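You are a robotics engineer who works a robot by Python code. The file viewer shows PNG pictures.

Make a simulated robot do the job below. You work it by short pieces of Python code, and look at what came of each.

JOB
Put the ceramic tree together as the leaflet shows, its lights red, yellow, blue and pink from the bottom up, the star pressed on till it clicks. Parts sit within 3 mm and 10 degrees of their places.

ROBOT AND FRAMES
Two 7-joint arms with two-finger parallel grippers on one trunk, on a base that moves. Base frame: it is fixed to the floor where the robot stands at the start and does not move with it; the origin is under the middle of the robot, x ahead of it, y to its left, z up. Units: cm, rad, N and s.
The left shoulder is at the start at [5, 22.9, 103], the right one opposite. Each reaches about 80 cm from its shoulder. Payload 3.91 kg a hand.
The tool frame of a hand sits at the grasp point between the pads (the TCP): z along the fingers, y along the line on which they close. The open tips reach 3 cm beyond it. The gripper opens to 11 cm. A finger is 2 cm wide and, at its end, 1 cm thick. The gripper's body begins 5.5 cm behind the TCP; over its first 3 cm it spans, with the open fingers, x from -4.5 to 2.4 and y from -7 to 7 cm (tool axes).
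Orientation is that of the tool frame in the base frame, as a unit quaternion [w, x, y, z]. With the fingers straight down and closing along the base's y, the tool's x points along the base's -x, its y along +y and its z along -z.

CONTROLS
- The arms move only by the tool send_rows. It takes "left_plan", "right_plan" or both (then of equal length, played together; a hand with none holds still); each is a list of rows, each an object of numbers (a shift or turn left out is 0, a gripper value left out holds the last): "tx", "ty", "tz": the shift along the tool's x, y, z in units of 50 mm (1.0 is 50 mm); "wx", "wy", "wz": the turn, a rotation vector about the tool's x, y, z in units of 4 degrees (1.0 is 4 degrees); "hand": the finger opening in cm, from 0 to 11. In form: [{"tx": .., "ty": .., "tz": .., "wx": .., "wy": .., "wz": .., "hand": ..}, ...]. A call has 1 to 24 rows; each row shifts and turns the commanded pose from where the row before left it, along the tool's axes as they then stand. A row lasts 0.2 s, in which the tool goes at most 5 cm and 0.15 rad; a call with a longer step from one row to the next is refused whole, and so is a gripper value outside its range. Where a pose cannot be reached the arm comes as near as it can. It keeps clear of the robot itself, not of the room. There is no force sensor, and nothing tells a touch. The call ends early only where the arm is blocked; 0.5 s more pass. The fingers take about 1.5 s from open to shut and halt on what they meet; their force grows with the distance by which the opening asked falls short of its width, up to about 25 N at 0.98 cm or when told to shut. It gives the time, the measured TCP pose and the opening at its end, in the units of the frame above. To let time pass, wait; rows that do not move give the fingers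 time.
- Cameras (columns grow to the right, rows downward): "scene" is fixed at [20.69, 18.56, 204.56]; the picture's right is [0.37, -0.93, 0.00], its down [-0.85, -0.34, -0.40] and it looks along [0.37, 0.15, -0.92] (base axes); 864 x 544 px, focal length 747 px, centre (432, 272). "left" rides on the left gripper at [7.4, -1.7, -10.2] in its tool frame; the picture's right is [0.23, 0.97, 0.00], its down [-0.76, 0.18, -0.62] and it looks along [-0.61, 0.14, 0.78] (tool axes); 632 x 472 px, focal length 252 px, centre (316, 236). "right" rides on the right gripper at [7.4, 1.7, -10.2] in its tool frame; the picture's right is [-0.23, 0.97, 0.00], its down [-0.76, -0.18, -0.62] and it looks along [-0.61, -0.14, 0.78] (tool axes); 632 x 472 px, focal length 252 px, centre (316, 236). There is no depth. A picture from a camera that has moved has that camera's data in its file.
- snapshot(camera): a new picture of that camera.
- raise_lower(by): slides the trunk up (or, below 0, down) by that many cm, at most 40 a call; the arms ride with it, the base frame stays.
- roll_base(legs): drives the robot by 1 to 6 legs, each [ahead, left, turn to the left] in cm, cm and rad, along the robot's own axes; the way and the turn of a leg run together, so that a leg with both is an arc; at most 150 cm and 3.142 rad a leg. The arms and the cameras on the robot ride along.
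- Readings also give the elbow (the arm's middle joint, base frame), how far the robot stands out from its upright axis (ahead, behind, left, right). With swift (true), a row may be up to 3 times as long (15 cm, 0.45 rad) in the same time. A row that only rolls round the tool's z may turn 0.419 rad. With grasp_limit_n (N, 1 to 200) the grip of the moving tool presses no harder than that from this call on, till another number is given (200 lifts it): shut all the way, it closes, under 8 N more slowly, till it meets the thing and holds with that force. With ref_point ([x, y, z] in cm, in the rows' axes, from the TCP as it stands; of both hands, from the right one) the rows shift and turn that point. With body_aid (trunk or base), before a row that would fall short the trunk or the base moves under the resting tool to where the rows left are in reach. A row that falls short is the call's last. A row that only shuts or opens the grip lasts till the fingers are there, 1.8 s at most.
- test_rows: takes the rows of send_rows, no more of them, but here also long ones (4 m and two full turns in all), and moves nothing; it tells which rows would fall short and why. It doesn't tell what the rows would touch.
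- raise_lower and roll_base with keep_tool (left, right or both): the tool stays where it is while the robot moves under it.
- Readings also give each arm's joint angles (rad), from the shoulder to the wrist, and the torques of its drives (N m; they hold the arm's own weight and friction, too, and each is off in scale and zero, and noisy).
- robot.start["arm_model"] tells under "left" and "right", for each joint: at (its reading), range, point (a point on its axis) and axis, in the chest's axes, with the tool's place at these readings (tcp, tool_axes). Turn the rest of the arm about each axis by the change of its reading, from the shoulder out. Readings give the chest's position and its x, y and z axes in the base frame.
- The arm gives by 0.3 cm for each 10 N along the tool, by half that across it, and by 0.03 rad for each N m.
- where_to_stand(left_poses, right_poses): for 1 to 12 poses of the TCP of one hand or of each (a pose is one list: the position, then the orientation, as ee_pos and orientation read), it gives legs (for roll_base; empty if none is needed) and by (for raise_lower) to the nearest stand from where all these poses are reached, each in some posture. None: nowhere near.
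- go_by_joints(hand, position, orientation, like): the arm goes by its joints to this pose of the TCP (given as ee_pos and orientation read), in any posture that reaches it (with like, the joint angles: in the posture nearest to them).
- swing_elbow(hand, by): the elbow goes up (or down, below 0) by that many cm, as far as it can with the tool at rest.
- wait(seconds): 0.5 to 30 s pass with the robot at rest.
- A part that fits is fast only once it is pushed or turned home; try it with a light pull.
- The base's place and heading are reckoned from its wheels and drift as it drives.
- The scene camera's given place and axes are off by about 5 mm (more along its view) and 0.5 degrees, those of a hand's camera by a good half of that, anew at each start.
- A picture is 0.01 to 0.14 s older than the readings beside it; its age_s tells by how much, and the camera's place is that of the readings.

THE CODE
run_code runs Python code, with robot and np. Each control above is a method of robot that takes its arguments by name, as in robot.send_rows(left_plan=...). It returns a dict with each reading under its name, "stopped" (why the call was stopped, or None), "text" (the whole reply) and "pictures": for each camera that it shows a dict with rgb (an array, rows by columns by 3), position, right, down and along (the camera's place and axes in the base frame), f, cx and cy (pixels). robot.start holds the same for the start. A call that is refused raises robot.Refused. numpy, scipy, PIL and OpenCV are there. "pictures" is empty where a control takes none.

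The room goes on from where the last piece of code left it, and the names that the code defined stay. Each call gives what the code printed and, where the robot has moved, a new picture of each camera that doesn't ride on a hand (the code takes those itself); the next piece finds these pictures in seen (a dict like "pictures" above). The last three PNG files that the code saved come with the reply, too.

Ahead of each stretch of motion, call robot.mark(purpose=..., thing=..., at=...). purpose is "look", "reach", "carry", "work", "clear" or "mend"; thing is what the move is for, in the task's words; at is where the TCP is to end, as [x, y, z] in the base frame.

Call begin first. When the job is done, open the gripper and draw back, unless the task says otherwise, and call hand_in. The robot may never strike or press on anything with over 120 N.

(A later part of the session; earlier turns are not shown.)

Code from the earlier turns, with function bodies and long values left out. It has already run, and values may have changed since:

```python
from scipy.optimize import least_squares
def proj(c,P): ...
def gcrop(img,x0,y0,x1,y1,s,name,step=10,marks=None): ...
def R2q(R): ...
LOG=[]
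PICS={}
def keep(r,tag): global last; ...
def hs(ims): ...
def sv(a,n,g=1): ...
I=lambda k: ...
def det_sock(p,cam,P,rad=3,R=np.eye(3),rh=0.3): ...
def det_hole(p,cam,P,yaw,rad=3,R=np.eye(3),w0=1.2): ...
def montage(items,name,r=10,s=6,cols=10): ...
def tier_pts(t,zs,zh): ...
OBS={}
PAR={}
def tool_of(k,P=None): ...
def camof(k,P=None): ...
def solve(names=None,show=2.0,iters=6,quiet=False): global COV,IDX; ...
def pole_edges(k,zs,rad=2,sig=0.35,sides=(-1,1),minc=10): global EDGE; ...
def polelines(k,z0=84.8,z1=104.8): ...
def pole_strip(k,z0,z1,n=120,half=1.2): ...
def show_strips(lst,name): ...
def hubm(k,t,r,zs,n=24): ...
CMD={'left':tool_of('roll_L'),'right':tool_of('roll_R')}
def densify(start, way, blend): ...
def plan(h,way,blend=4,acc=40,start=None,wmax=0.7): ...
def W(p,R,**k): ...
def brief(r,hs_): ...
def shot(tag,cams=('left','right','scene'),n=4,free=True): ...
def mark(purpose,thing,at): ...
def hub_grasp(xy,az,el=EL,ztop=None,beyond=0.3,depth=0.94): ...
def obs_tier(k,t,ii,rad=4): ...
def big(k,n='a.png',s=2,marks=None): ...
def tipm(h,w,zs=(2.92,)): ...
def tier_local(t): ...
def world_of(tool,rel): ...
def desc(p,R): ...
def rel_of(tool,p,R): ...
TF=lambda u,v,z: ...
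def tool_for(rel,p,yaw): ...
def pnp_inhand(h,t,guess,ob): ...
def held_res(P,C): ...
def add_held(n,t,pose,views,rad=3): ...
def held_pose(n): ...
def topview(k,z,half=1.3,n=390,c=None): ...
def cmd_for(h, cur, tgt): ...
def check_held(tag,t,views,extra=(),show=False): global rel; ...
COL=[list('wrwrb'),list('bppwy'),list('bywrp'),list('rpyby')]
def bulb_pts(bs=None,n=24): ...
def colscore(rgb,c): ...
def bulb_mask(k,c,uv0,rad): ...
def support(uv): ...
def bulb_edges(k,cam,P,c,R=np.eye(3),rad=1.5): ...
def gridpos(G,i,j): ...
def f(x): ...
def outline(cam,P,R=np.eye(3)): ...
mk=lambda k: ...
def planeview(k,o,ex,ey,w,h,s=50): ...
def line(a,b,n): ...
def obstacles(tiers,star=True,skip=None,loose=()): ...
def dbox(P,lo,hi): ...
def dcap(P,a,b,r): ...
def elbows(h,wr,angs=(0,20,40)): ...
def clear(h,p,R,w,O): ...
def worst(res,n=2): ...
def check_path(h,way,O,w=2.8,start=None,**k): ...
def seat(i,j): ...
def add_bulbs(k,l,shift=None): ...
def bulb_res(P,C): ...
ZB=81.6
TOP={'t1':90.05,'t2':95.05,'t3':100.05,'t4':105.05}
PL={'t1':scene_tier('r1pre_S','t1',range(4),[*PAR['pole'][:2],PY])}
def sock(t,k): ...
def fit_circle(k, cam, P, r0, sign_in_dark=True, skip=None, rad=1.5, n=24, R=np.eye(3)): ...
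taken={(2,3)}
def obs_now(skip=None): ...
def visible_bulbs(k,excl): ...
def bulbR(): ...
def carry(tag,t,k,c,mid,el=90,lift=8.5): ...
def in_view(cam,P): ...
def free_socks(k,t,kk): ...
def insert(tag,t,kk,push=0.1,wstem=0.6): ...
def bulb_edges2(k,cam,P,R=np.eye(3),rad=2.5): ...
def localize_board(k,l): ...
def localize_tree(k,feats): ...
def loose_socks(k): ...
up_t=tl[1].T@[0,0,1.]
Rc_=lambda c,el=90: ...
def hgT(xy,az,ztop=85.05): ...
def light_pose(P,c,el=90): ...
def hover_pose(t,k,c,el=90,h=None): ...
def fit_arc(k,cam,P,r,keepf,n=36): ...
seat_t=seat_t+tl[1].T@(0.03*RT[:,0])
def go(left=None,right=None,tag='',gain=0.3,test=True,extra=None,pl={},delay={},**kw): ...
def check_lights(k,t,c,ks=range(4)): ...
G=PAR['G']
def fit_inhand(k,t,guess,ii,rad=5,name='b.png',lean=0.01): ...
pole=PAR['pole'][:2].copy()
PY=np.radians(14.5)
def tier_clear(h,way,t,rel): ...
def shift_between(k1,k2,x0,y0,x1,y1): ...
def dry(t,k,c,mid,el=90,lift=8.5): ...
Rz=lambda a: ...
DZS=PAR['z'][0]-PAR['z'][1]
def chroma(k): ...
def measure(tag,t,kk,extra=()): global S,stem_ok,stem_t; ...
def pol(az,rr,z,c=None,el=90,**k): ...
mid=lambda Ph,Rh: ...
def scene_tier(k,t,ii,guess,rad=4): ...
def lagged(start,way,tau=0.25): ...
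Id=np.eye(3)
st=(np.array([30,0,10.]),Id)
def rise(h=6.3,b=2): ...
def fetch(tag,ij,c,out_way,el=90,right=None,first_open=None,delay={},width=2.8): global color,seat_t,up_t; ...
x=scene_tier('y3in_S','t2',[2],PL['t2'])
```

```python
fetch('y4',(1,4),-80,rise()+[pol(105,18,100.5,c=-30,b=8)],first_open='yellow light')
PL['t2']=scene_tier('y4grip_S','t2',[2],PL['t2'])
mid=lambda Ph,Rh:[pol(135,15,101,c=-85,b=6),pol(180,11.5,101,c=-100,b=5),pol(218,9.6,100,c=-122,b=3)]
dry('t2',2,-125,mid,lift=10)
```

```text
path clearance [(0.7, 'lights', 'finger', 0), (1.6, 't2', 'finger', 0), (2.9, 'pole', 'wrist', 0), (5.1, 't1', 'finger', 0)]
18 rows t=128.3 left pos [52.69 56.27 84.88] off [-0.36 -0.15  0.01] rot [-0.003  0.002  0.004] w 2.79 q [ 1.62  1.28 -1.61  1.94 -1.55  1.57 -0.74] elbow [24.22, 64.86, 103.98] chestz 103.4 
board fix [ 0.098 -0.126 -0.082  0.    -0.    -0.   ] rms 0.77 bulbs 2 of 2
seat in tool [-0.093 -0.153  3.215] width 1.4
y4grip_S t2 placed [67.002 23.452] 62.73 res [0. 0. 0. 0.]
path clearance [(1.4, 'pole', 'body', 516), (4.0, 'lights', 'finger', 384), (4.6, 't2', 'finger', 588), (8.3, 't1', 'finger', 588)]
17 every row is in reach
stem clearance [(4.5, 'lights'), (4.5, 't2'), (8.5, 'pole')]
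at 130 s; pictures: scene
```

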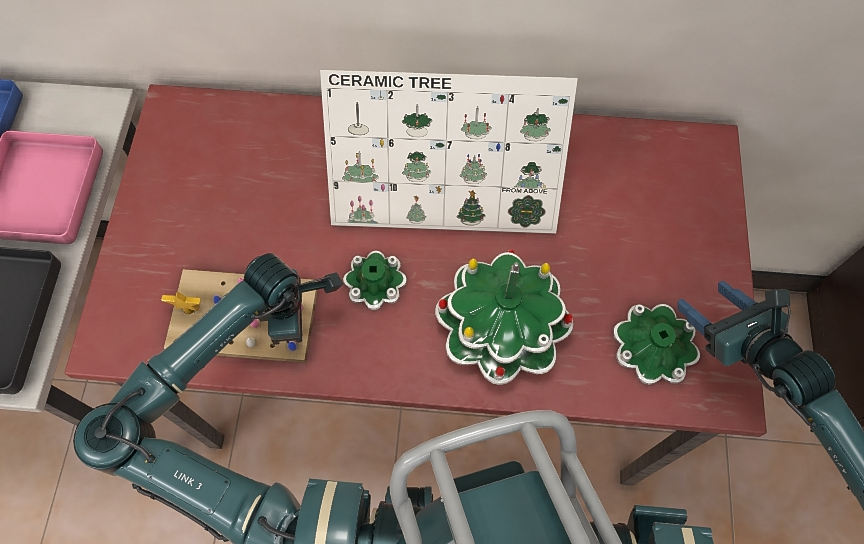

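```python
mid=lambda Ph,Rh:[pol(135,16,101,c=-85,b=6),pol(182,13,101,c=-108,b=5),pol(224,12,100.3,c=-128,b=3,v=16)]
dry('t2',2,-130,mid,lift=10)
carry('y4','t2',2,-130,mid,lift=10)
measure('y4','t2',2,loose_socks('y4over_L'))
```

```text
path clearance [(3.3, 'pole', 'body', 492), (4.7, 'lights', 'finger', 372), (4.8, 't2', 'finger', 588), (8.6, 't1', 'finger', 588)]
19 every row is in reach
stem clearance [(4.9, 't2'), (5.4, 'lights'), (9.6, 't1')]
path clearance [(3.3, 'pole', 'body', 492), (4.7, 'lights', 'finger', 372), (4.8, 't2', 'finger', 588), (8.6, 't1', 'finger', 588)]
19 rows t=134.2 left pos [63.12 15.89 98.26] off [-0.04 -0.05  0.04] rot [-0.001  0.009  0.006] w 1.39 q [ 1.85  0.07 -1.44  1.53 -1.29  1.73 -0.77] elbow [50.84, 42.57, 112.22] chestz 103.39 
tree fix [-0.103 -0.053 -0.008 -0.     0.     0.   ] res [ 0.2 -0.2]
hole r 0.374 rms 0.10 vs map [0.01 0.01 0.  ]; stem shift px [-0.12  1.11] cm [-0.081  0.012 -0.   ]
hole minus stem end [ 0.216  0.085 -1.6  ]
at 134 s; pictures: scene, b.png, a.png
```

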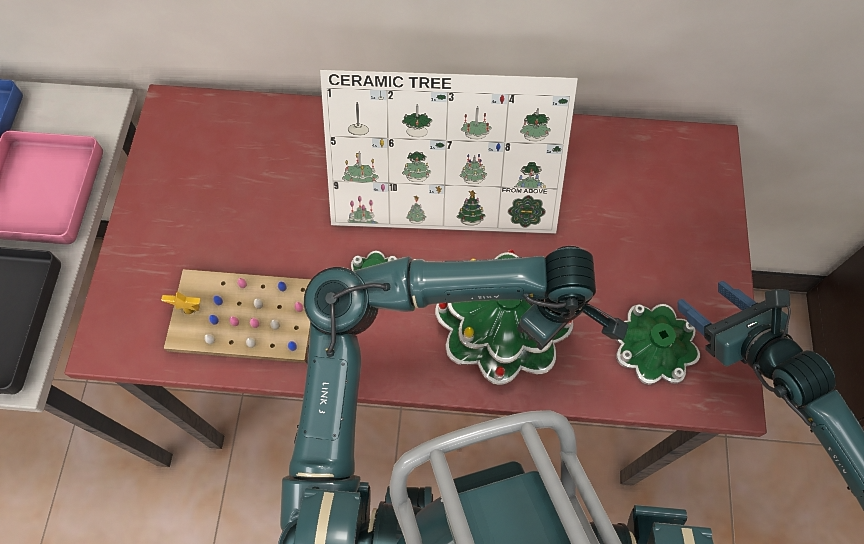

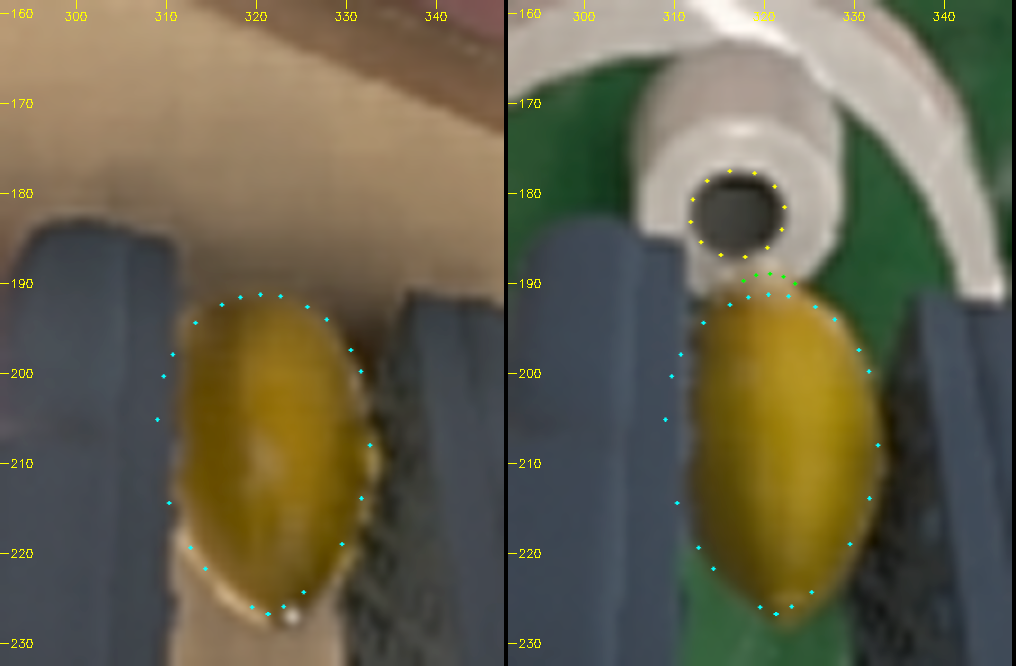

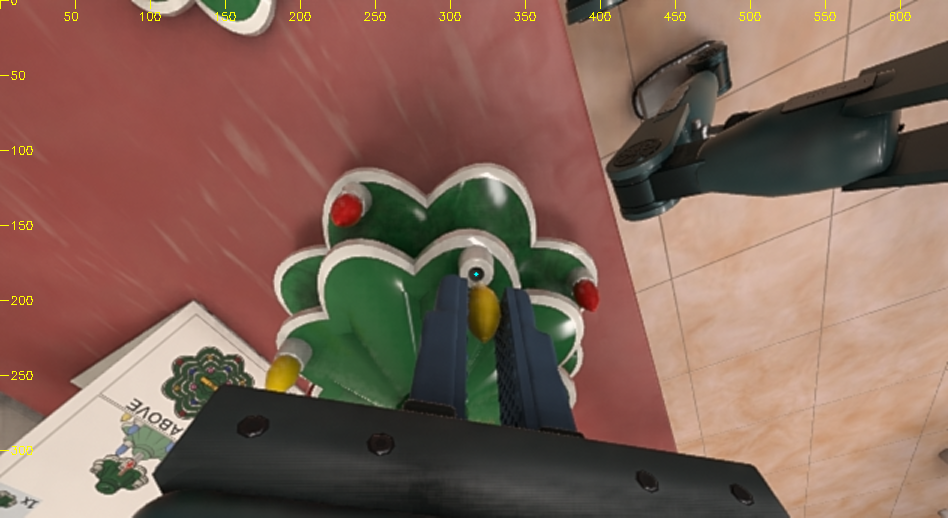

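```python
ok=insert('y4','t2',2,wstem=0);print(ok)
if ok:
    p,R=CMD['left'];D=Rz(np.radians(-3.2));c0=np.r_[pole,p[2]]
    mark('mend','second tier (turn it back square)',c0+D@(p-c0))
    go(left=[W(c0+D@(p-c0)+[0,0,0.05],D@R,v=1.5)],tag='t2turn',gain=0);shot('t2turn',free=False)
    cam=camof('t2turn_S')
    for a in (57,58,59,60,61,62):
        PL['t2'][2]=np.radians(a);print(a,end=' ');check_lights('t2turn_S','t2','y',[1])
for k in range(4):
    O={'pole':obstacles([])['pole']}
    for el in (90,100):
        print('t3',k,el,[(c,)+clear('left',*light_pose(sock('t3',k),c,el),2.8,O)['pole'] for c in range(-180,121,15) if clear('left',*light_pose(sock('t3',k),c,el),2.8,O)['pole'][0]>1.2])
```

```text
5 rows t=135.4 left pos [63.24 16.06 95.6 ] off [0.04 0.12 0.08] rot [0.    0.002 0.003] w 1.39 q [ 1.8   0.08 -1.48  1.56 -1.33  1.69 -0.76] elbow [51.14, 43.2, 110.73] chestz 103.39 
slip px 0 0 match 0.99 z over command 0.08 dtorque [-0.4  0.7 -0.   0.2 -0.2  0.1  0. ]
True
7 rows t=137.2 left pos [62.94 16.38 95.71] off [0.15 0.21 0.14] rot [-0.005  0.003  0.002] w 1.41 q [ 1.8   0.09 -1.47  1.58 -1.33  1.69 -0.81] elbow [50.97, 43.52, 110.55] chestz 103.39 
57 t2 lights off px [[4.7, -2.6]]
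58 t2 lights off px [[4.5, -3.2]]
59 t2 lights off px [[3.9, -3.6]]
60 t2 lights off px [[3.3, -4.1]]
61 t2 lights off px [[3.0, -4.6]]
62 t2 lights off px [[2.3, -5.1]]
t3 0 90 [(-180, 2.8, 'cam'), (-165, 2.9, 'body'), (-150, 2.2, 'body')]
t3 0 100 [(-180, 1.5, 'body2'), (-165, 1.3, 'body2'), (-30, 1.7, 'body'), (-15, 2.3, 'body'), (0, 2.4, 'body'), (15, 2.1, 'body'), (30, 1.4, 'body')]
t3 1 90 [(-135, 1.5, 'body'), (-120, 2.5, 'body'), (-105, 2.4, 'cam'), (-90, 2.8, 'cam'), (-75, 2.9, 'body'), (-60, 2.2, 'body')]
t3 1 100 [(-105, 1.4, 'body2'), (-90, 1.5, 'body2'), (-75, 1.3, 'body2'), (60, 1.7, 'body'), (75, 2.3, 'body'), (90, 2.4, 'body'), (105, 2.1, 'body'), (120, 1.4, 'body')]
t3 2 90 [(-45, 1.5, 'body'), (-30, 2.5, 'body'), (-15, 2.4, 'cam'), (0, 2.8, 'cam'), (15, 2.9, 'body'), (30, 2.2, 'body')]
t3 2 100 [(-180, 2.4, 'body'), (-165, 2.1, 'body'), (-150, 1.4, 'body'), (-15, 1.4, 'body2'), (0, 1.5, 'body2'), (15, 1.3, 'body2')]
t3 3 90 [(45, 1.5, 'body'), (60, 2.5, 'body'), (75, 2.4, 'cam'), (90, 2.8, 'cam'), (105, 2.9, 'body'), (120, 2.2, 'body')]
t3 3 100 [(-120, 1.7, 'body'), (-105, 2.3, 'body'), (-90, 2.4, 'body'), (-75, 2.1, 'body'), (-60, 1.4, 'body'), (75, 1.4, 'body2'), (90, 1.5, 'body2'), (105, 1.3, 'body2')]
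at 137 s; pictures: scene, c.png
```

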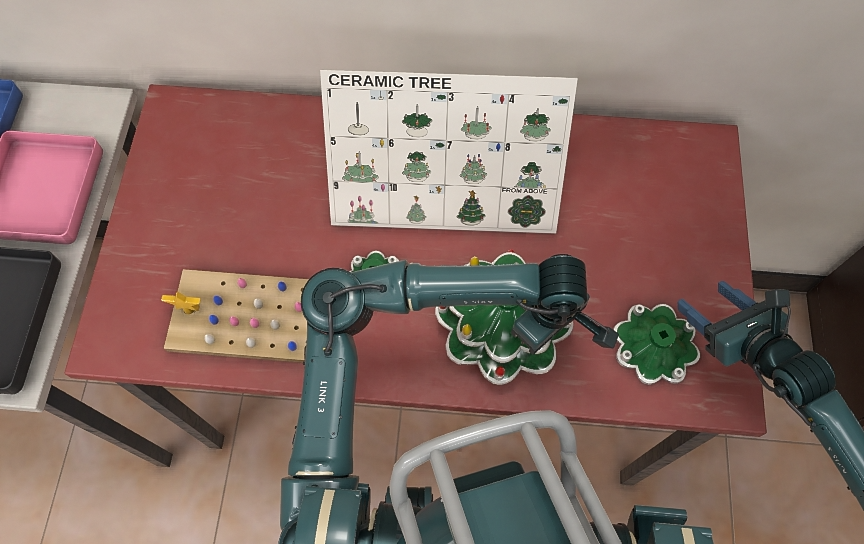

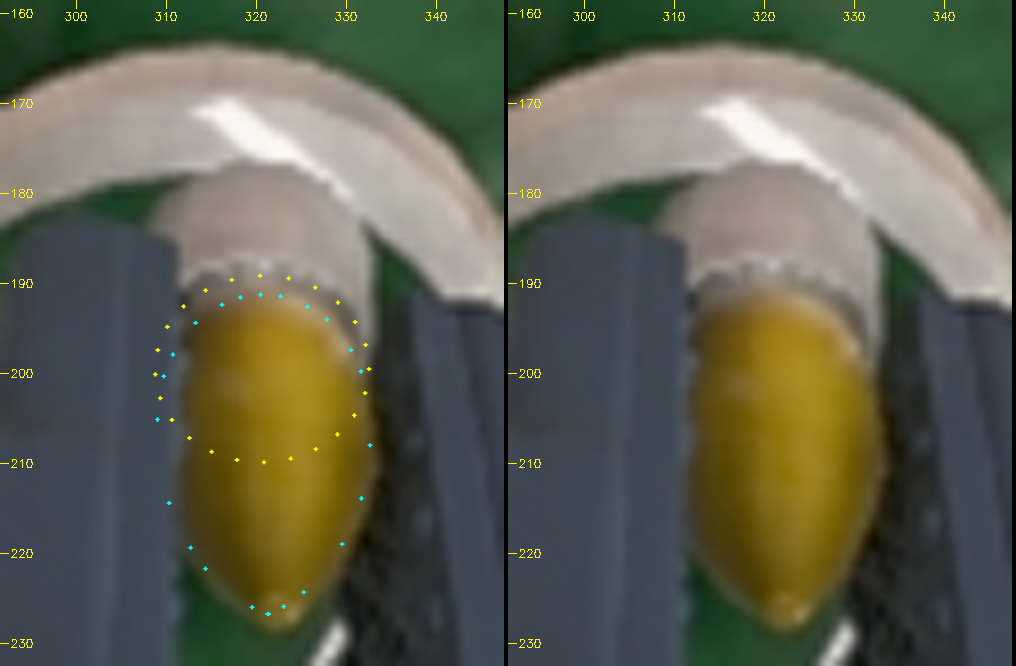

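```python
PL['t2'][2]=np.radians(59.5)
solve(names=['d_wait3_R'],quiet=True,show=3)
CMD['right']=tool_of('wait3_R')
AZ3=np.degrees(PAR['t3'][2])
Pg,Rg=hub_grasp(PAR['t3'][:2],AZ3,depth=0.98);fw=np.array([np.cos(np.radians(AZ3)),np.sin(np.radians(AZ3)),0]);Ppre=Pg-1.2*fw+[0,0,2.8]
Pw,Rw=light_pose(seat(3,3),0)
wl=rise()+[pol(222,12.5,102,c=-128,b=3),pol(180,13.5,102,c=-105,b=5),pol(130,17,101,c=-70,b=8),W(Pw+[0,0,7.5],Rw)]
wr=[W(Ppre,Rg,v=12)]
check_path('left',wl,obs_now());check_path('right',wr,obs_now(),w=6.5)
print(len(plan('left',wl)[0]),robot.test_rows(left_plan=plan('left',wl)[0][:24])['text'],robot.test_rows(right_plan=plan('right',wr+[W(Pg,Rg)])[0])['text'])
```

```text
rms 0.5 it 0
path clearance [(0.6, 'lights', 'finger', 0), (1.6, 't2', 'finger', 0), (3.0, 'pole', 'wrist', 0), (5.4, 't1', 'finger', 0)]
path clearance [(2.2, 'looset3', 'finger', 576), (12.1, 't1', 'finger', 588), (12.2, 'lights', 'finger', 588), (14.0, 't2', 'finger', 576)]
22 every row is in reach every row is in reach
at 137 s; pictures: scene
```

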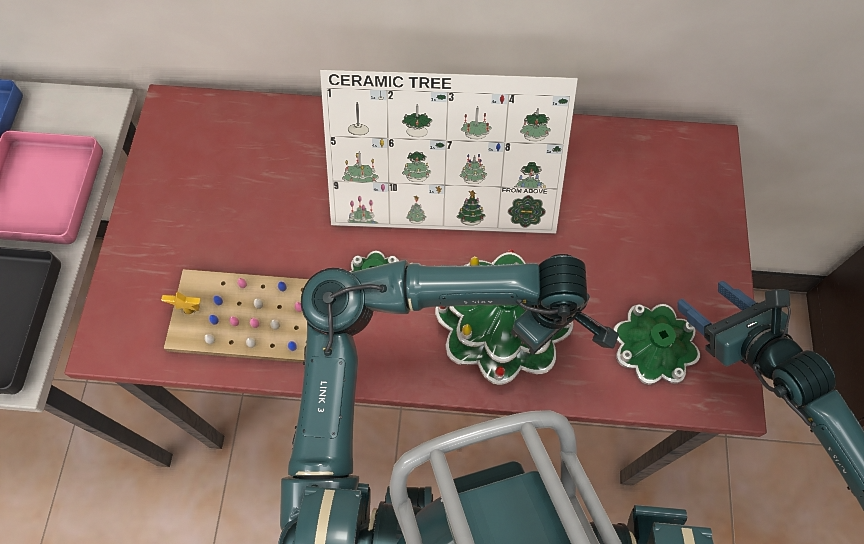

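```python
mark('clear','yellow light',wl[1]['p']);keep(robot.send_rows(left_plan=[{'hand':2.8}]),'open')
mark('reach','third tier',Pg)
r=go(left=wl,right=wr,tag='t3pre',delay={'right':14})
shot('t3pre')
items=obs_tier('t3pre_R','t3',[0,1,3,4],5);montage(items,'b.png',r=16)
_=big('t3pre_R')
print('t2 rim vs first placing',shift_between('wait3_S','t3pre_S',480,345,525,365),shift_between('wait3_S','t3pre_S',490,248,530,262))
m=[(*u,(0,255,255)) for t in ('t1','t2') for kk in range(4) for u in outline(camof('t3pre_S'),sock(t,kk)+[0,0,G[2]-ZB])[::2]]
_=gcrop(I('t3pre_S'),425,240,590,395,7,'c.png',10,m)
```

```text
22 rows t=142.7 left pos [59.01 62.33 92.38] off [0.13 0.35 0.06] rot [-0.004 -0.003 -0.007] w 2.77 q [ 1.83  1.1  -1.67  1.52 -1.46  1.7   0.42] elbow [29.18, 64.23, 106.97] chestz 103.28 
t=142.7 right pos [72.4  -4.68 89.21] off [ 0.12  0.02 -0.01] rot [-0.003 -0.004  0.001] w 6.46 q [ 1.76  1.69 -1.92  2.37 -1.99  0.49  0.34] elbow [43.06, -40.15, 102.24] chestz 103.28 
t3pre_R t3 hole yaw-sock -0.7 w 1.17
t2 rim vs first placing [0.01 0.01] [-0.45  0.01]
at 143 s; pictures: scene, b.png, a.png, c.png
```

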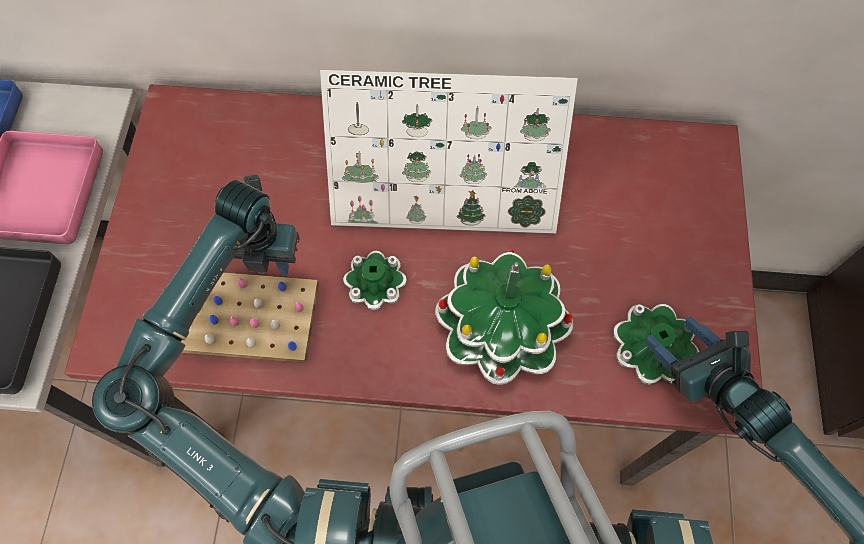

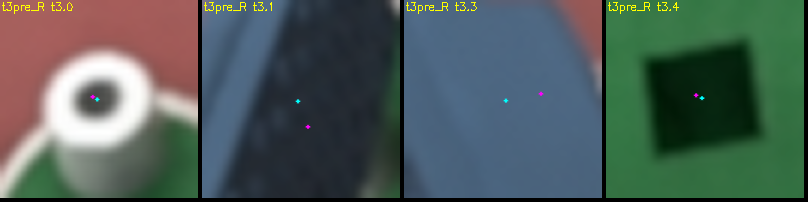

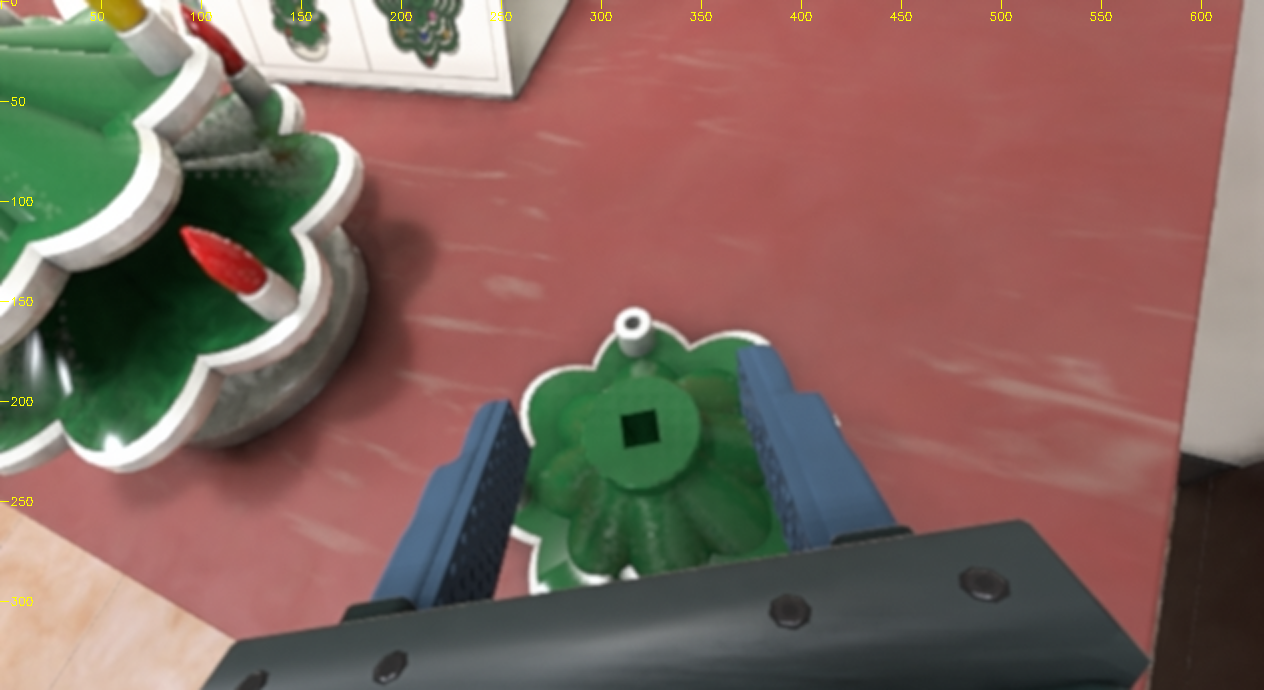

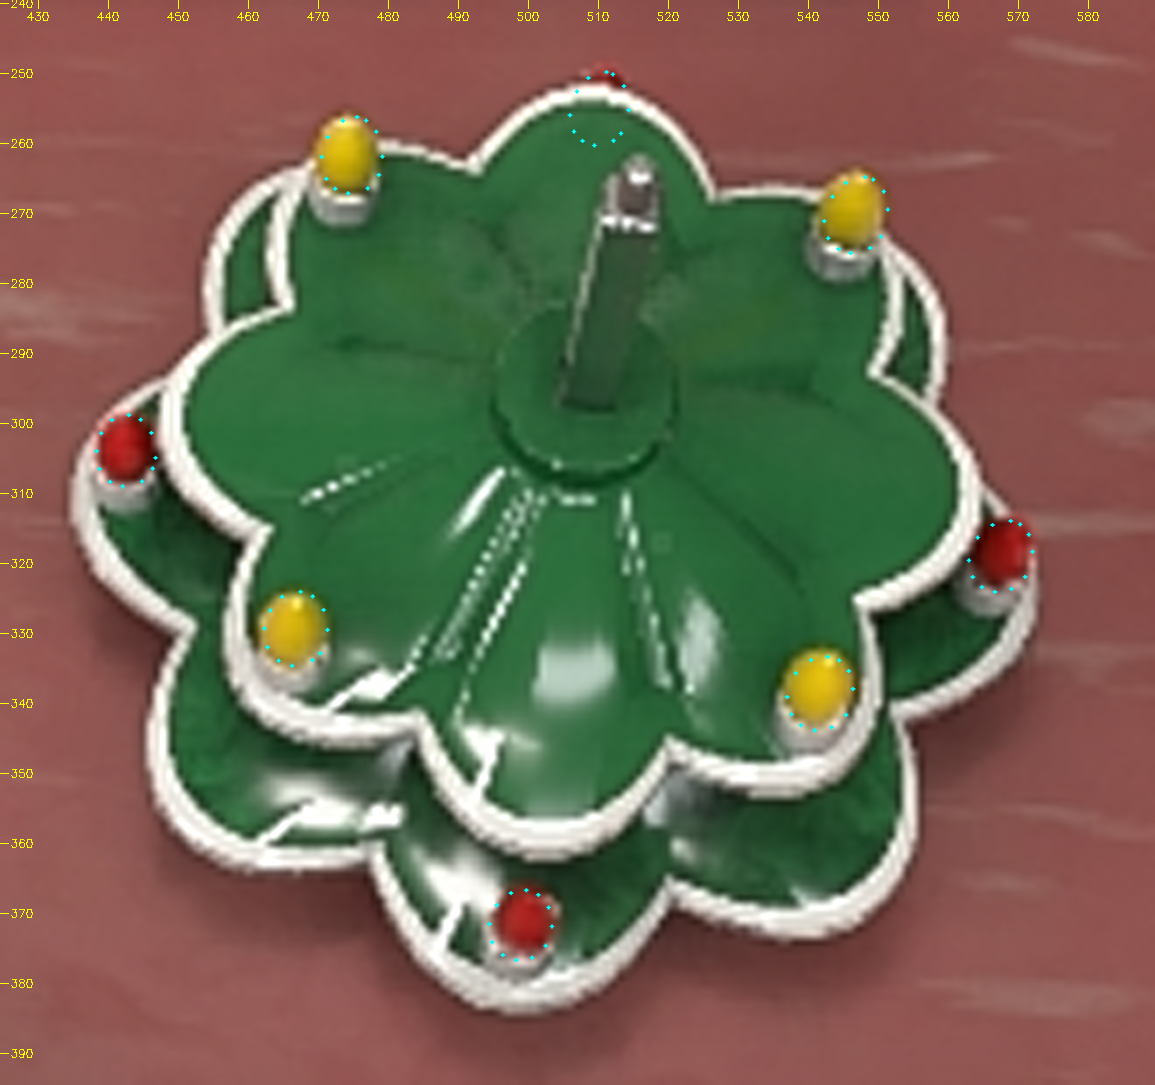

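```python
OBS.pop(('t3pre_R','t3',1));OBS.pop(('t3pre_R','t3',3))
solve(names=['d_t3pre_R'],quiet=True,show=3);print(PAR['d_t3pre_R'])
CMD['right']=tool_of('t3pre_R')
r=go(right=[W(Pg+[0,0,0.03],Rg,v=7)],tag='t3grip',extra=[{'hand':0}],grasp_limit_n=200)
shot('t3grip',cams=('right','scene'))
tl=tool_of('t3grip_R')
g=rel_of(tl,np.array([*PAR['t3'][:2],PAR['z'][1]]),Rz(PAR['t3'][2]));print(g[0])
_=big('t3grip_R',marks=proj(camof('t3grip_R'),tier_pts(PAR['t3'],*PAR['z'])));print(r['right_joint torques'])
```

```text
rms 0.5 it 1
[-0.015  0.059  0.026  0.    -0.     0.   ]
4 rows t=144.8 right pos [73.   -3.97 86.43] off [-0.1  -0.15 -0.02] rot [ 0.003 -0.002  0.002] w 4.2 q [ 1.71  1.63 -1.98  2.33 -2.18  0.41  0.49] elbow [44.86, -39.52, 102.49] chestz 103.28 
[-0.198 -0.023  2.256]
[5.25, -2.14, 5.45, 1.17, -0.11, -0.49, 0.01]
at 145 s; pictures: scene, a.png
```

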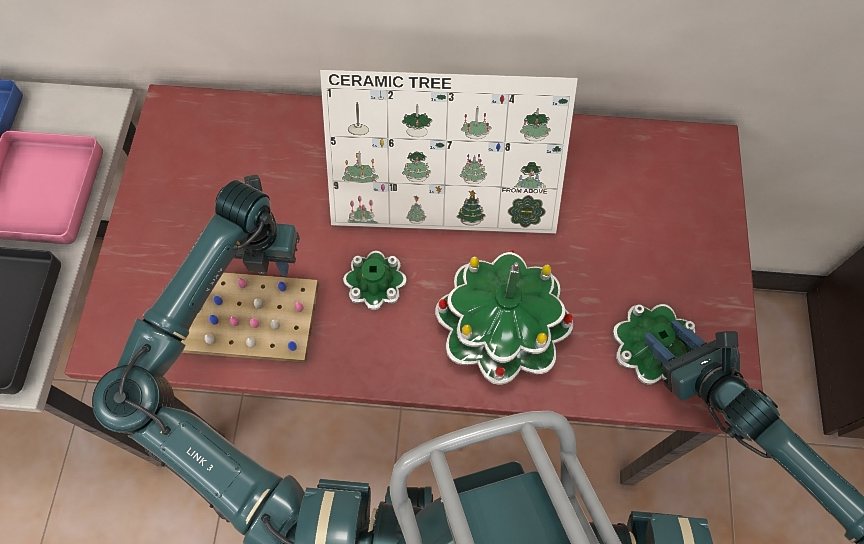

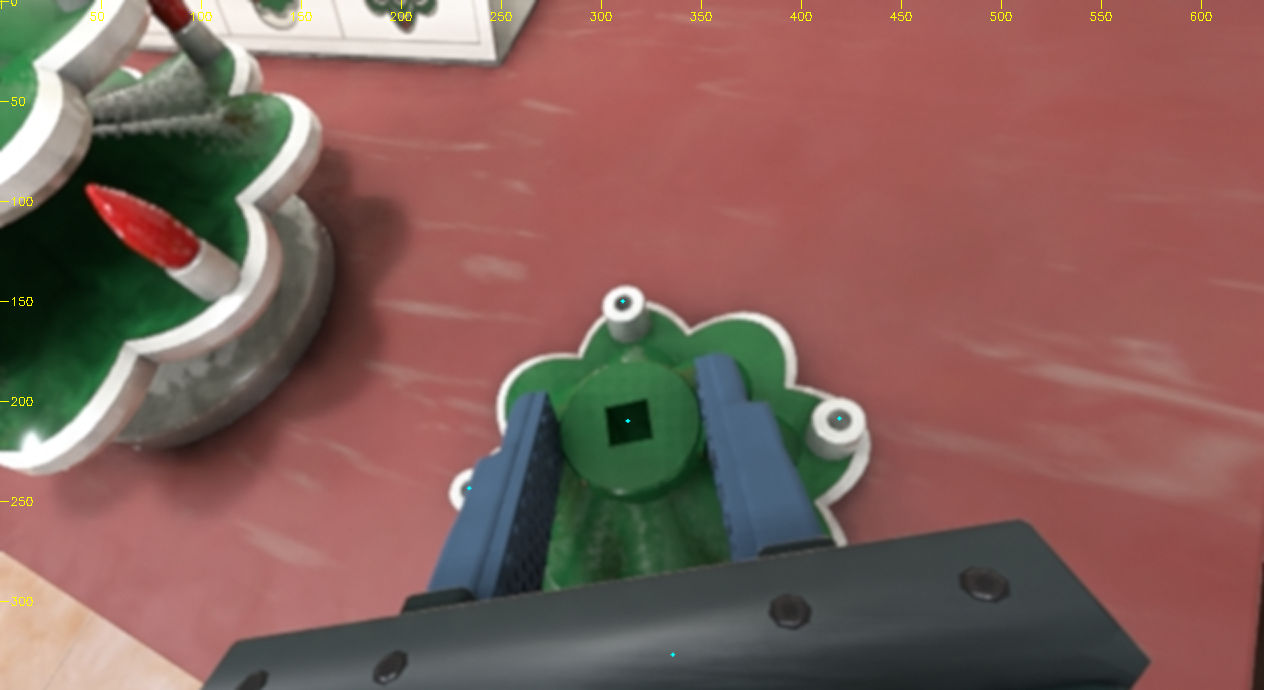

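```python
rel=fit_inhand('t3grip_R','t3',g,[0,3,4],lean=0.004,name=None);print(desc(*world_of(tl,rel)))
CMD['right']=(0.5*(CMD['right'][0]+tl[0]),CMD['right'][1])
Pa,Ra=tool_for(rel,[*pole,113.7],PY)
p0,R0c=CMD['right']
way=[W(p0+[0,0,6],R0c,b=3),W(TF(72,-23,116),Rc_(15,32),b=11),W(Pa,Ra,v=16)]
tier_clear('right',way,'t3',rel);check_path('right',way,obs_now(),w=4.2)
mark('carry','third tier',Pa-[0,0,13.4])
r=go(right=way,tag='t3over',gain=0,pl=dict(acc=30))
shot('t3over',cams=('right','scene'),free=False)
_=big('t3over_R')
tl=tool_of('t3over_R');rel=fit_inhand('t3over_R','t3',rel,[0,3,4],lean=0.01);print(desc(*world_of(tl,rel)),pole)
```

```text
in hand [-0.274 -0.02   2.271] res [ 0.2 -0.1 -0.1 -0.2 -0.1  0.3 -0.1  0.3 -0.2]
hub [74.24 -2.61 85.  ] yaw 46.9 axis lean deg [0.08 0.01]
lowest underside near pole 108.7 leaflet 19.1
path clearance [(-0.2, 'looset3', 'finger', 0), (5.0, 'pole', 'finger', 576), (12.0, 't1', 'finger', 0), (12.5, 'lights', 'finger', 12)]
17 rows t=148.6 right pos [ 65.29  22.98 115.05] off [ 0.01 -0.   -0.08] rot [-0.003  0.005 -0.001] w 0.02 q [ 2.38  0.27 -1.6   1.9  -1.78  1.59  1.65] elbow [57.59, -9.88, 125.4] chestz 103.43 
in hand [-0.548 -0.399  2.385] res [-7.6 -0.   1.2  5.4  4.5 -5.4 14.7  3.7 23.6]
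hub [ 66.86  23.83 113.32] yaw 15.7 axis lean deg [-1.69 16.13] [67.001 23.45 ]
at 149 s; pictures: scene, a.png, b.png
```

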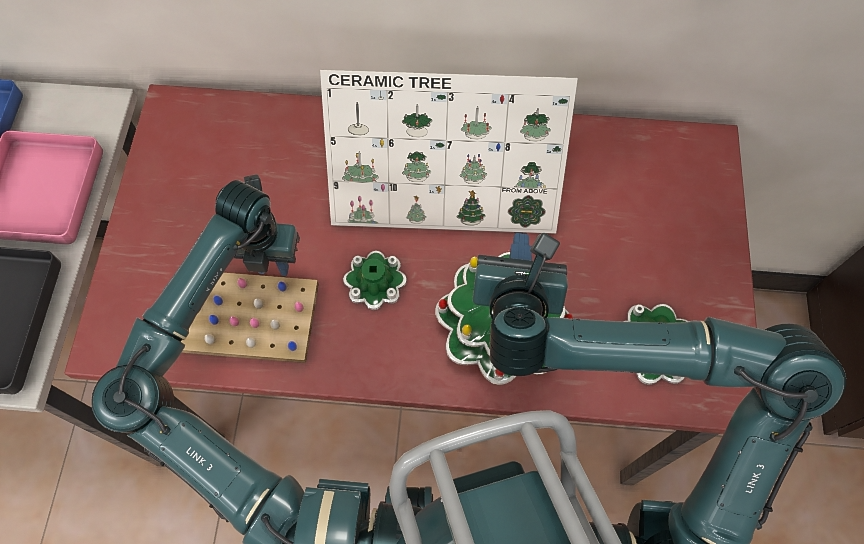

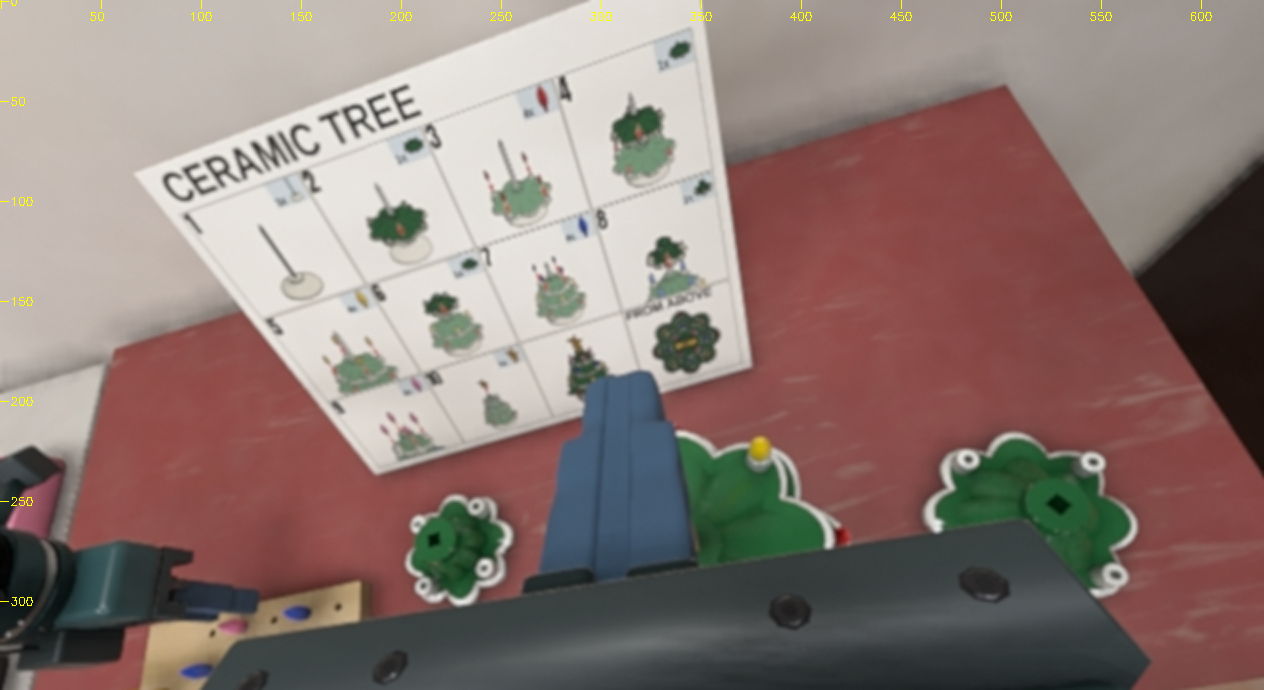

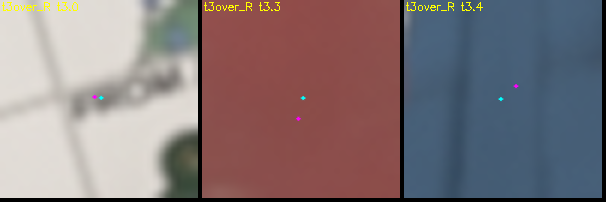

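```python
k='t3over_R';old=PAR['t3'].copy();cam=camof(k);Ps=tier_pts(old,*PAR['z']);ob=[];items=[]
for i in (0,2,3):
    uv,_=det_sock(PICS[k],cam,Ps[i],6);ob.append((i,uv));items.append((k,str(i),uv,proj(cam,Ps[i])[0]))
uv=det_hole(PICS[k],cam,Ps[4],old[2],6)[0];ob.append((4,uv));items.append((k,'4',uv,proj(cam,Ps[4])[0]))
o=least_squares(lambda x:np.concatenate([proj(cam,tier_pts([*x,old[3]],*PAR['z'])[i])[0]-uv for i,uv in ob]),old[:3]);print(old,o.x,np.degrees([old[2],o.x[2]]),o.fun.round(1))
print('scene shift px',shift_between('wait3_S','t3over_S',628,303,650,318))
montage(items,'c.png')
for tag,s in LOG[-4:]: print(tag,s['clock'],s['right_width'],s['right_joint angles'],s['right_joint torques'],s['stopped'])
print(last['text'])
sv(hs([gcrop(I('t2grip_R'),255,165,385,275,6,None,10),gcrop(I('t3grip_R'),255,165,385,275,6,None,10)]),'a.png',0.7)
sv(hs([gcrop(I(k),605,295,710,392,7,None) for k in ('t3grip_S','t3over_S')]),'b.png')
```

```text
[74.259 -2.591  0.817  6.343] [74.052 -2.642  0.818] [46.832 46.875] [-0.1 -0.1 -0.  -0.   0.1 -0.1  0.   0.2]
scene shift px [-0.14  0.02]
open 137.8 6.46 [1.901, 1.632, -1.799, 2.185, -1.585, 0.651, 0.072] [5.44, -3.74, 6.18, -0.12, -0.06, -0.77, -0.04] None
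t3pre 142.7 6.46 [1.763, 1.693, -1.915, 2.365, -1.991, 0.492, 0.342] [4.97, -2.76, 5.71, 0.6, -0.12, -0.7, -0.07] None
t3grip 144.8 4.2 [1.714, 1.632, -1.981, 2.328, -2.183, 0.41, 0.492] [5.25, -2.14, 5.45, 1.17, -0.11, -0.49, 0.01] None
t3over 148.6 0.02 [2.382, 0.274, -1.599, 1.895, -1.777, 1.592, 1.646] [9.67, 1.45, 4.88, -4.21, -0.74, 0.21, -0.11] None
clock: 148.6
left_ee_pos: [59.03, 62.34, 92.36]
left_orientation: [0.002, 0.99, 0.144, 0.001]
left_width: 2.77
left_joint angles: [1.824, 1.096, -1.67, 1.515, -1.461, 1.7, 0.414]
left_joint torques: [11.43, -2.33, 5.69, 0.16, -0.01, -0.07, -0.02]
left_elbow: [29.19, 63.92, 107.07]
right_ee_pos: [65.29, 22.98, 115.05]
right_orientation: [-0.06, 0.868, 0.111, 0.48]
right_width: 0.02
right_joint angles: [2.382, 0.274, -1.599, 1.895, -1.777, 1.592, 1.646]
right_joint torques: [9.67, 1.45, 4.88, -4.21, -0.74, 0.21, -0.11]
right_elbow: [57.59, -9.88, 125.4]
right joints allow a turn about the tool's z of: [1.396, -4.538]
trunk travel left (down, up): [-25.4, 24.9]
robot x, y, heading: [24.26, 10.61, 0.297]
stands out: [58.5, 29.5, 55.6, 34.3]
chest position: [24.11, 10.61, 103.43]
chest axes: [[0.9566, 0.2915, -0.0001], [-0.2915, 0.9566, -0.0001], [0.0, 0.0001, 1.0]]
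at 149 s; pictures: c.png, a.png, b.png
```

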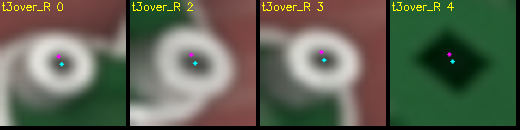

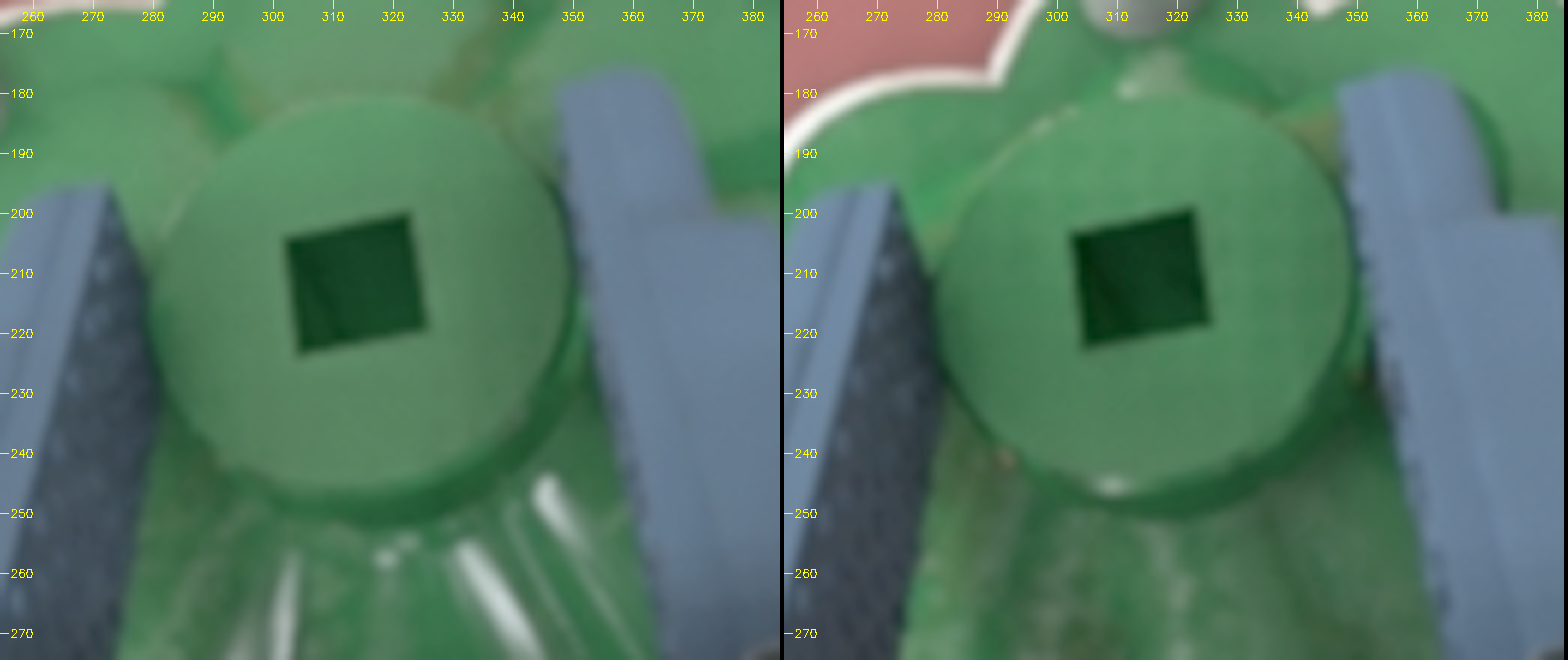

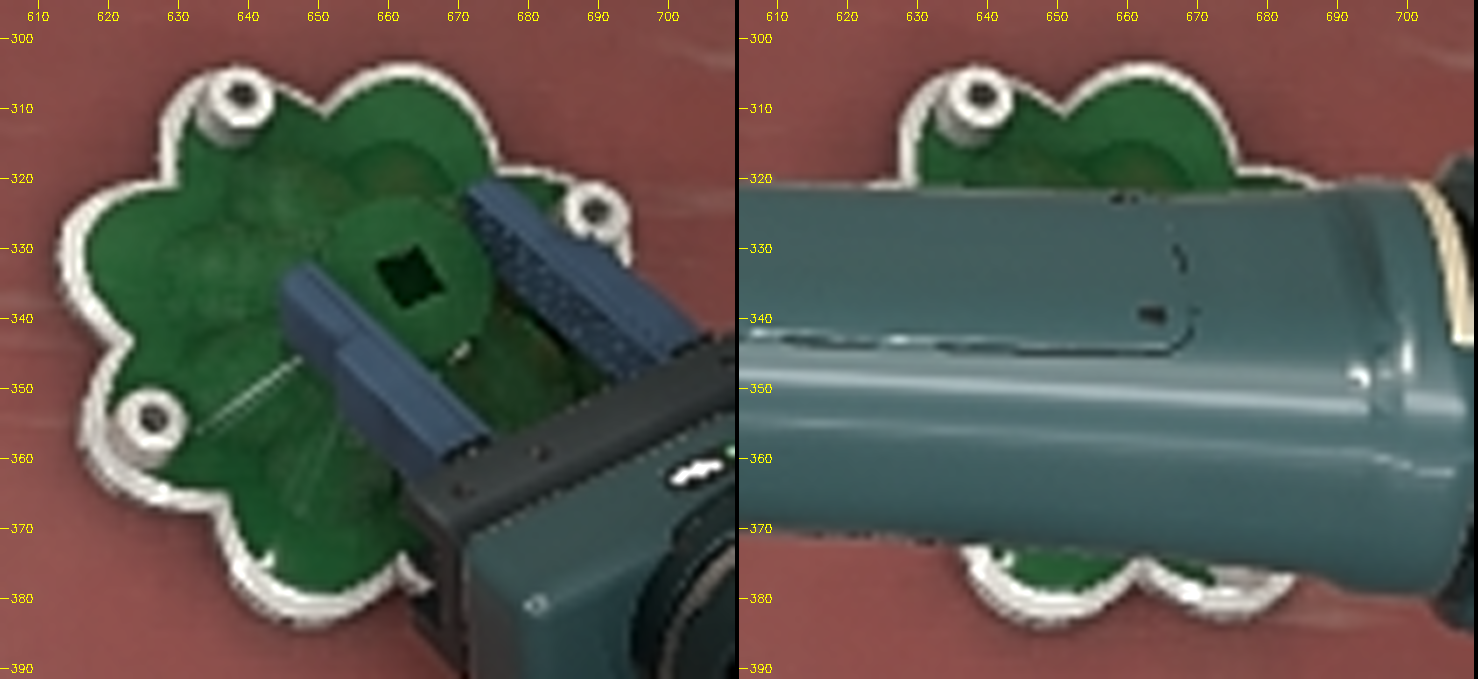

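```python
print('tier shift at closing',shift_between('t3pre_S','t3grip_S',628,303,650,318),'after',shift_between('t3grip_S','t3over_S',628,303,650,318))
CMD['right']=(0.5*(CMD['right'][0]+np.array(last['right_ee_pos'])),CMD['right'][1])
Pg,Rg=hub_grasp(PAR['t3'][:2],AZ3,depth=1.06,beyond=0.4);Ppre=Pg-1.2*fw+[0,0,2.8]
way=[W(TF(72,-23,112),Rc_(18,32),b=10,hand=6.5),W(Ppre+[0,0,5],Rg,b=3),W(Ppre,Rg,v=10)]
check_path('right',way,obs_now(),w=6.5)
mark('mend','third tier (slipped from the grip)',Pg)
r=go(right=way,tag='t3pre2')
shot('t3pre2',cams=('right',))
items=obs_tier('t3pre2_R','t3',[0,4],5);montage(items,'b.png',r=16)
solve(names=['d_t3pre2_R'],quiet=True,show=3);print(PAR['d_t3pre2_R'])
m=hubm('t3pre2_R','t3',2.02,[PAR['z'][1],PAR['z'][1]-1.1])
sv(gcrop(I('t3pre2_R'),240,150,400,290,7,None,10,m),'a.png',0.8)
```

```text
tier shift at closing [-0.15  0.04] after [ 0.02 -0.01]
path clearance [(2.8, 'looset3', 'finger', 588), (4.4, 'pole', 'finger', 60), (12.1, 'lights', 'finger', 588), (12.2, 't1', 'finger', 588)]
15 rows t=152.1 right pos [72.26 -4.53 89.22] off [-0.09  0.1   0.08] rot [-0.001  0.003  0.001] w 6.56 q [ 1.76  1.69 -1.92  2.37 -1.99  0.49  0.34] elbow [43.14, -40.22, 102.32] chestz 103.34 
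t3pre2_R t3 hole yaw-sock -0.8 w 1.17
rms 0.49 it 1
[ 0.016 -0.004  0.007  0.    -0.    -0.   ]
at 152 s; pictures: scene, b.png, a.png
```

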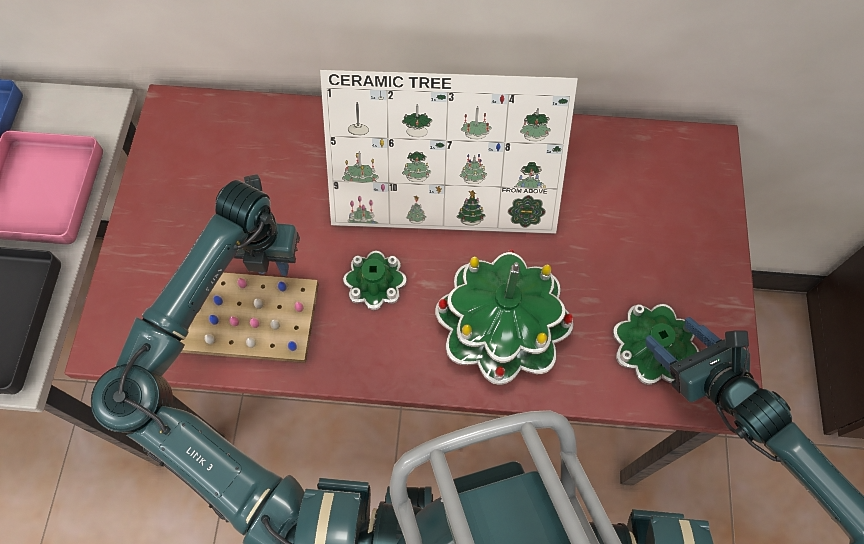

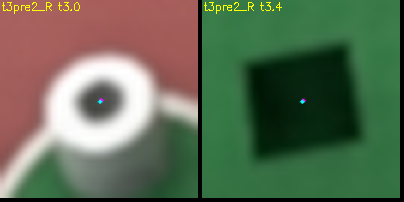

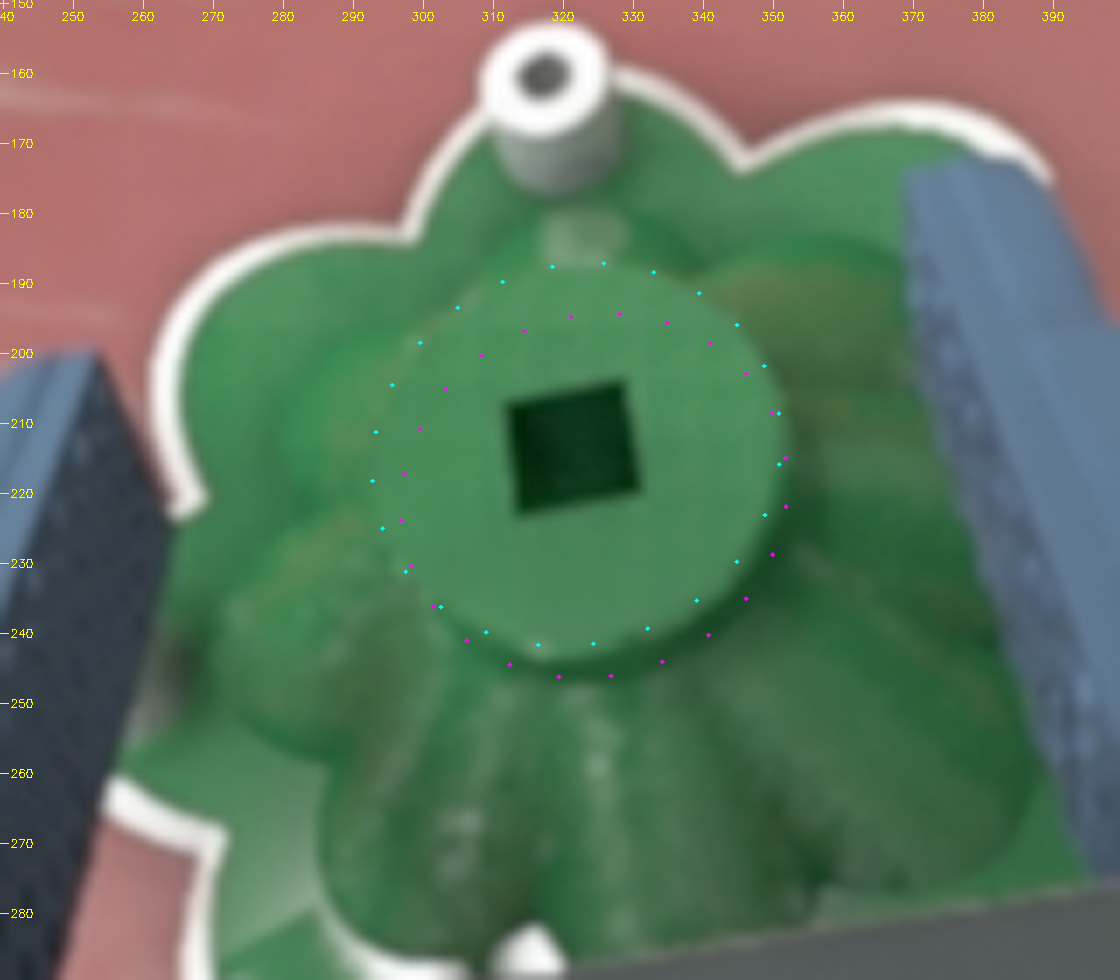

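```python
CMD['right']=tool_of('t3pre2_R')
r=go(right=[W(Pg,Rg,v=6)],tag='t3grip2',gain=0.2)
r=keep(robot.send_rows(right_plan=[{'hand':0}],grasp_limit_n=200),'t3grip2');brief(r,['right']);print(r['right_joint torques'])
shot('t3grip2',cams=('right','scene'))
tl=tool_of('t3grip2_R')
g=rel_of(tl,np.array([*PAR['t3'][:2],PAR['z'][1]]),Rz(PAR['t3'][2]))
rel=fit_inhand('t3grip2_R','t3',g,[0,3,4],lean=0.004,name=None);print(desc(*world_of(tl,rel)))
r=go(right=[W(CMD['right'][0]+[0,0,0.5],Rg,v=1.5)],tag='t3lift',gain=0);print(r['right_joint torques'])
shot('t3lift',cams=('right','scene'),free=False)
tl=tool_of('t3lift_R');rel=fit_inhand('t3lift_R','t3',rel,[0,3,4],lean=0.01,name=None,rad=7);print(desc(*world_of(tl,rel)))
print('scene shift',shift_between('t3grip2_S','t3lift_S',628,303,650,318))
sv(hs([gcrop(I('t3grip2_R'),255,135,385,275,6,None,10),gcrop(I('t3lift_R'),255,135,385,275,6,None,10)]),'a.png',0.7)
```

```text
4 rows t=153.2 right pos [73.23 -3.85 86.34] off [ 0.06 -0.1   0.  ] rot [-0.002  0.003  0.003] w 6.56 q [ 1.71  1.62 -1.98  2.32 -2.18  0.41  0.49] elbow [45.14, -39.51, 102.57] chestz 103.34 
t=154.4 right pos [73.29 -3.71 86.37] off [0.11 0.06 0.03] rot [-0.002  0.002  0.002] w 4.18 q [ 1.71  1.62 -1.98  2.32 -2.18  0.41  0.49] elbow [44.98, -39.33, 102.42] chestz 103.34 
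[5.39, -1.58, 5.67, 1.16, -0.17, -0.7, -0.06]
in hand [-0.263 -0.023  2.03 ] res [-0.  0.  0.  0.  0. -0.  0. -0.  0.]
hub [74.3  -2.56 85.05] yaw 46.8 axis lean deg [-0.  0.]
2 rows t=155.2 right pos [73.29 -3.76 86.78] off [ 0.11  0.01 -0.06] rot [-0.004  0.002  0.002] w 4.18 q [ 1.71  1.62 -1.97  2.33 -2.16  0.42  0.48] elbow [44.65, -39.38, 102.66] chestz 103.34 
[6.99, -1.09, 6.63, 1.7, -0.3, -1.26, -0.02]
in hand [-0.262 -0.024  2.03 ] res [-0.  0.  0.  0. -0. -0.  0. -0.  0.]
hub [74.36 -2.58 85.48] yaw 46.8 axis lean deg [-0.07  0.08]
scene shift [ 0.91 -0.76]
at 155 s; pictures: scene, a.png
```

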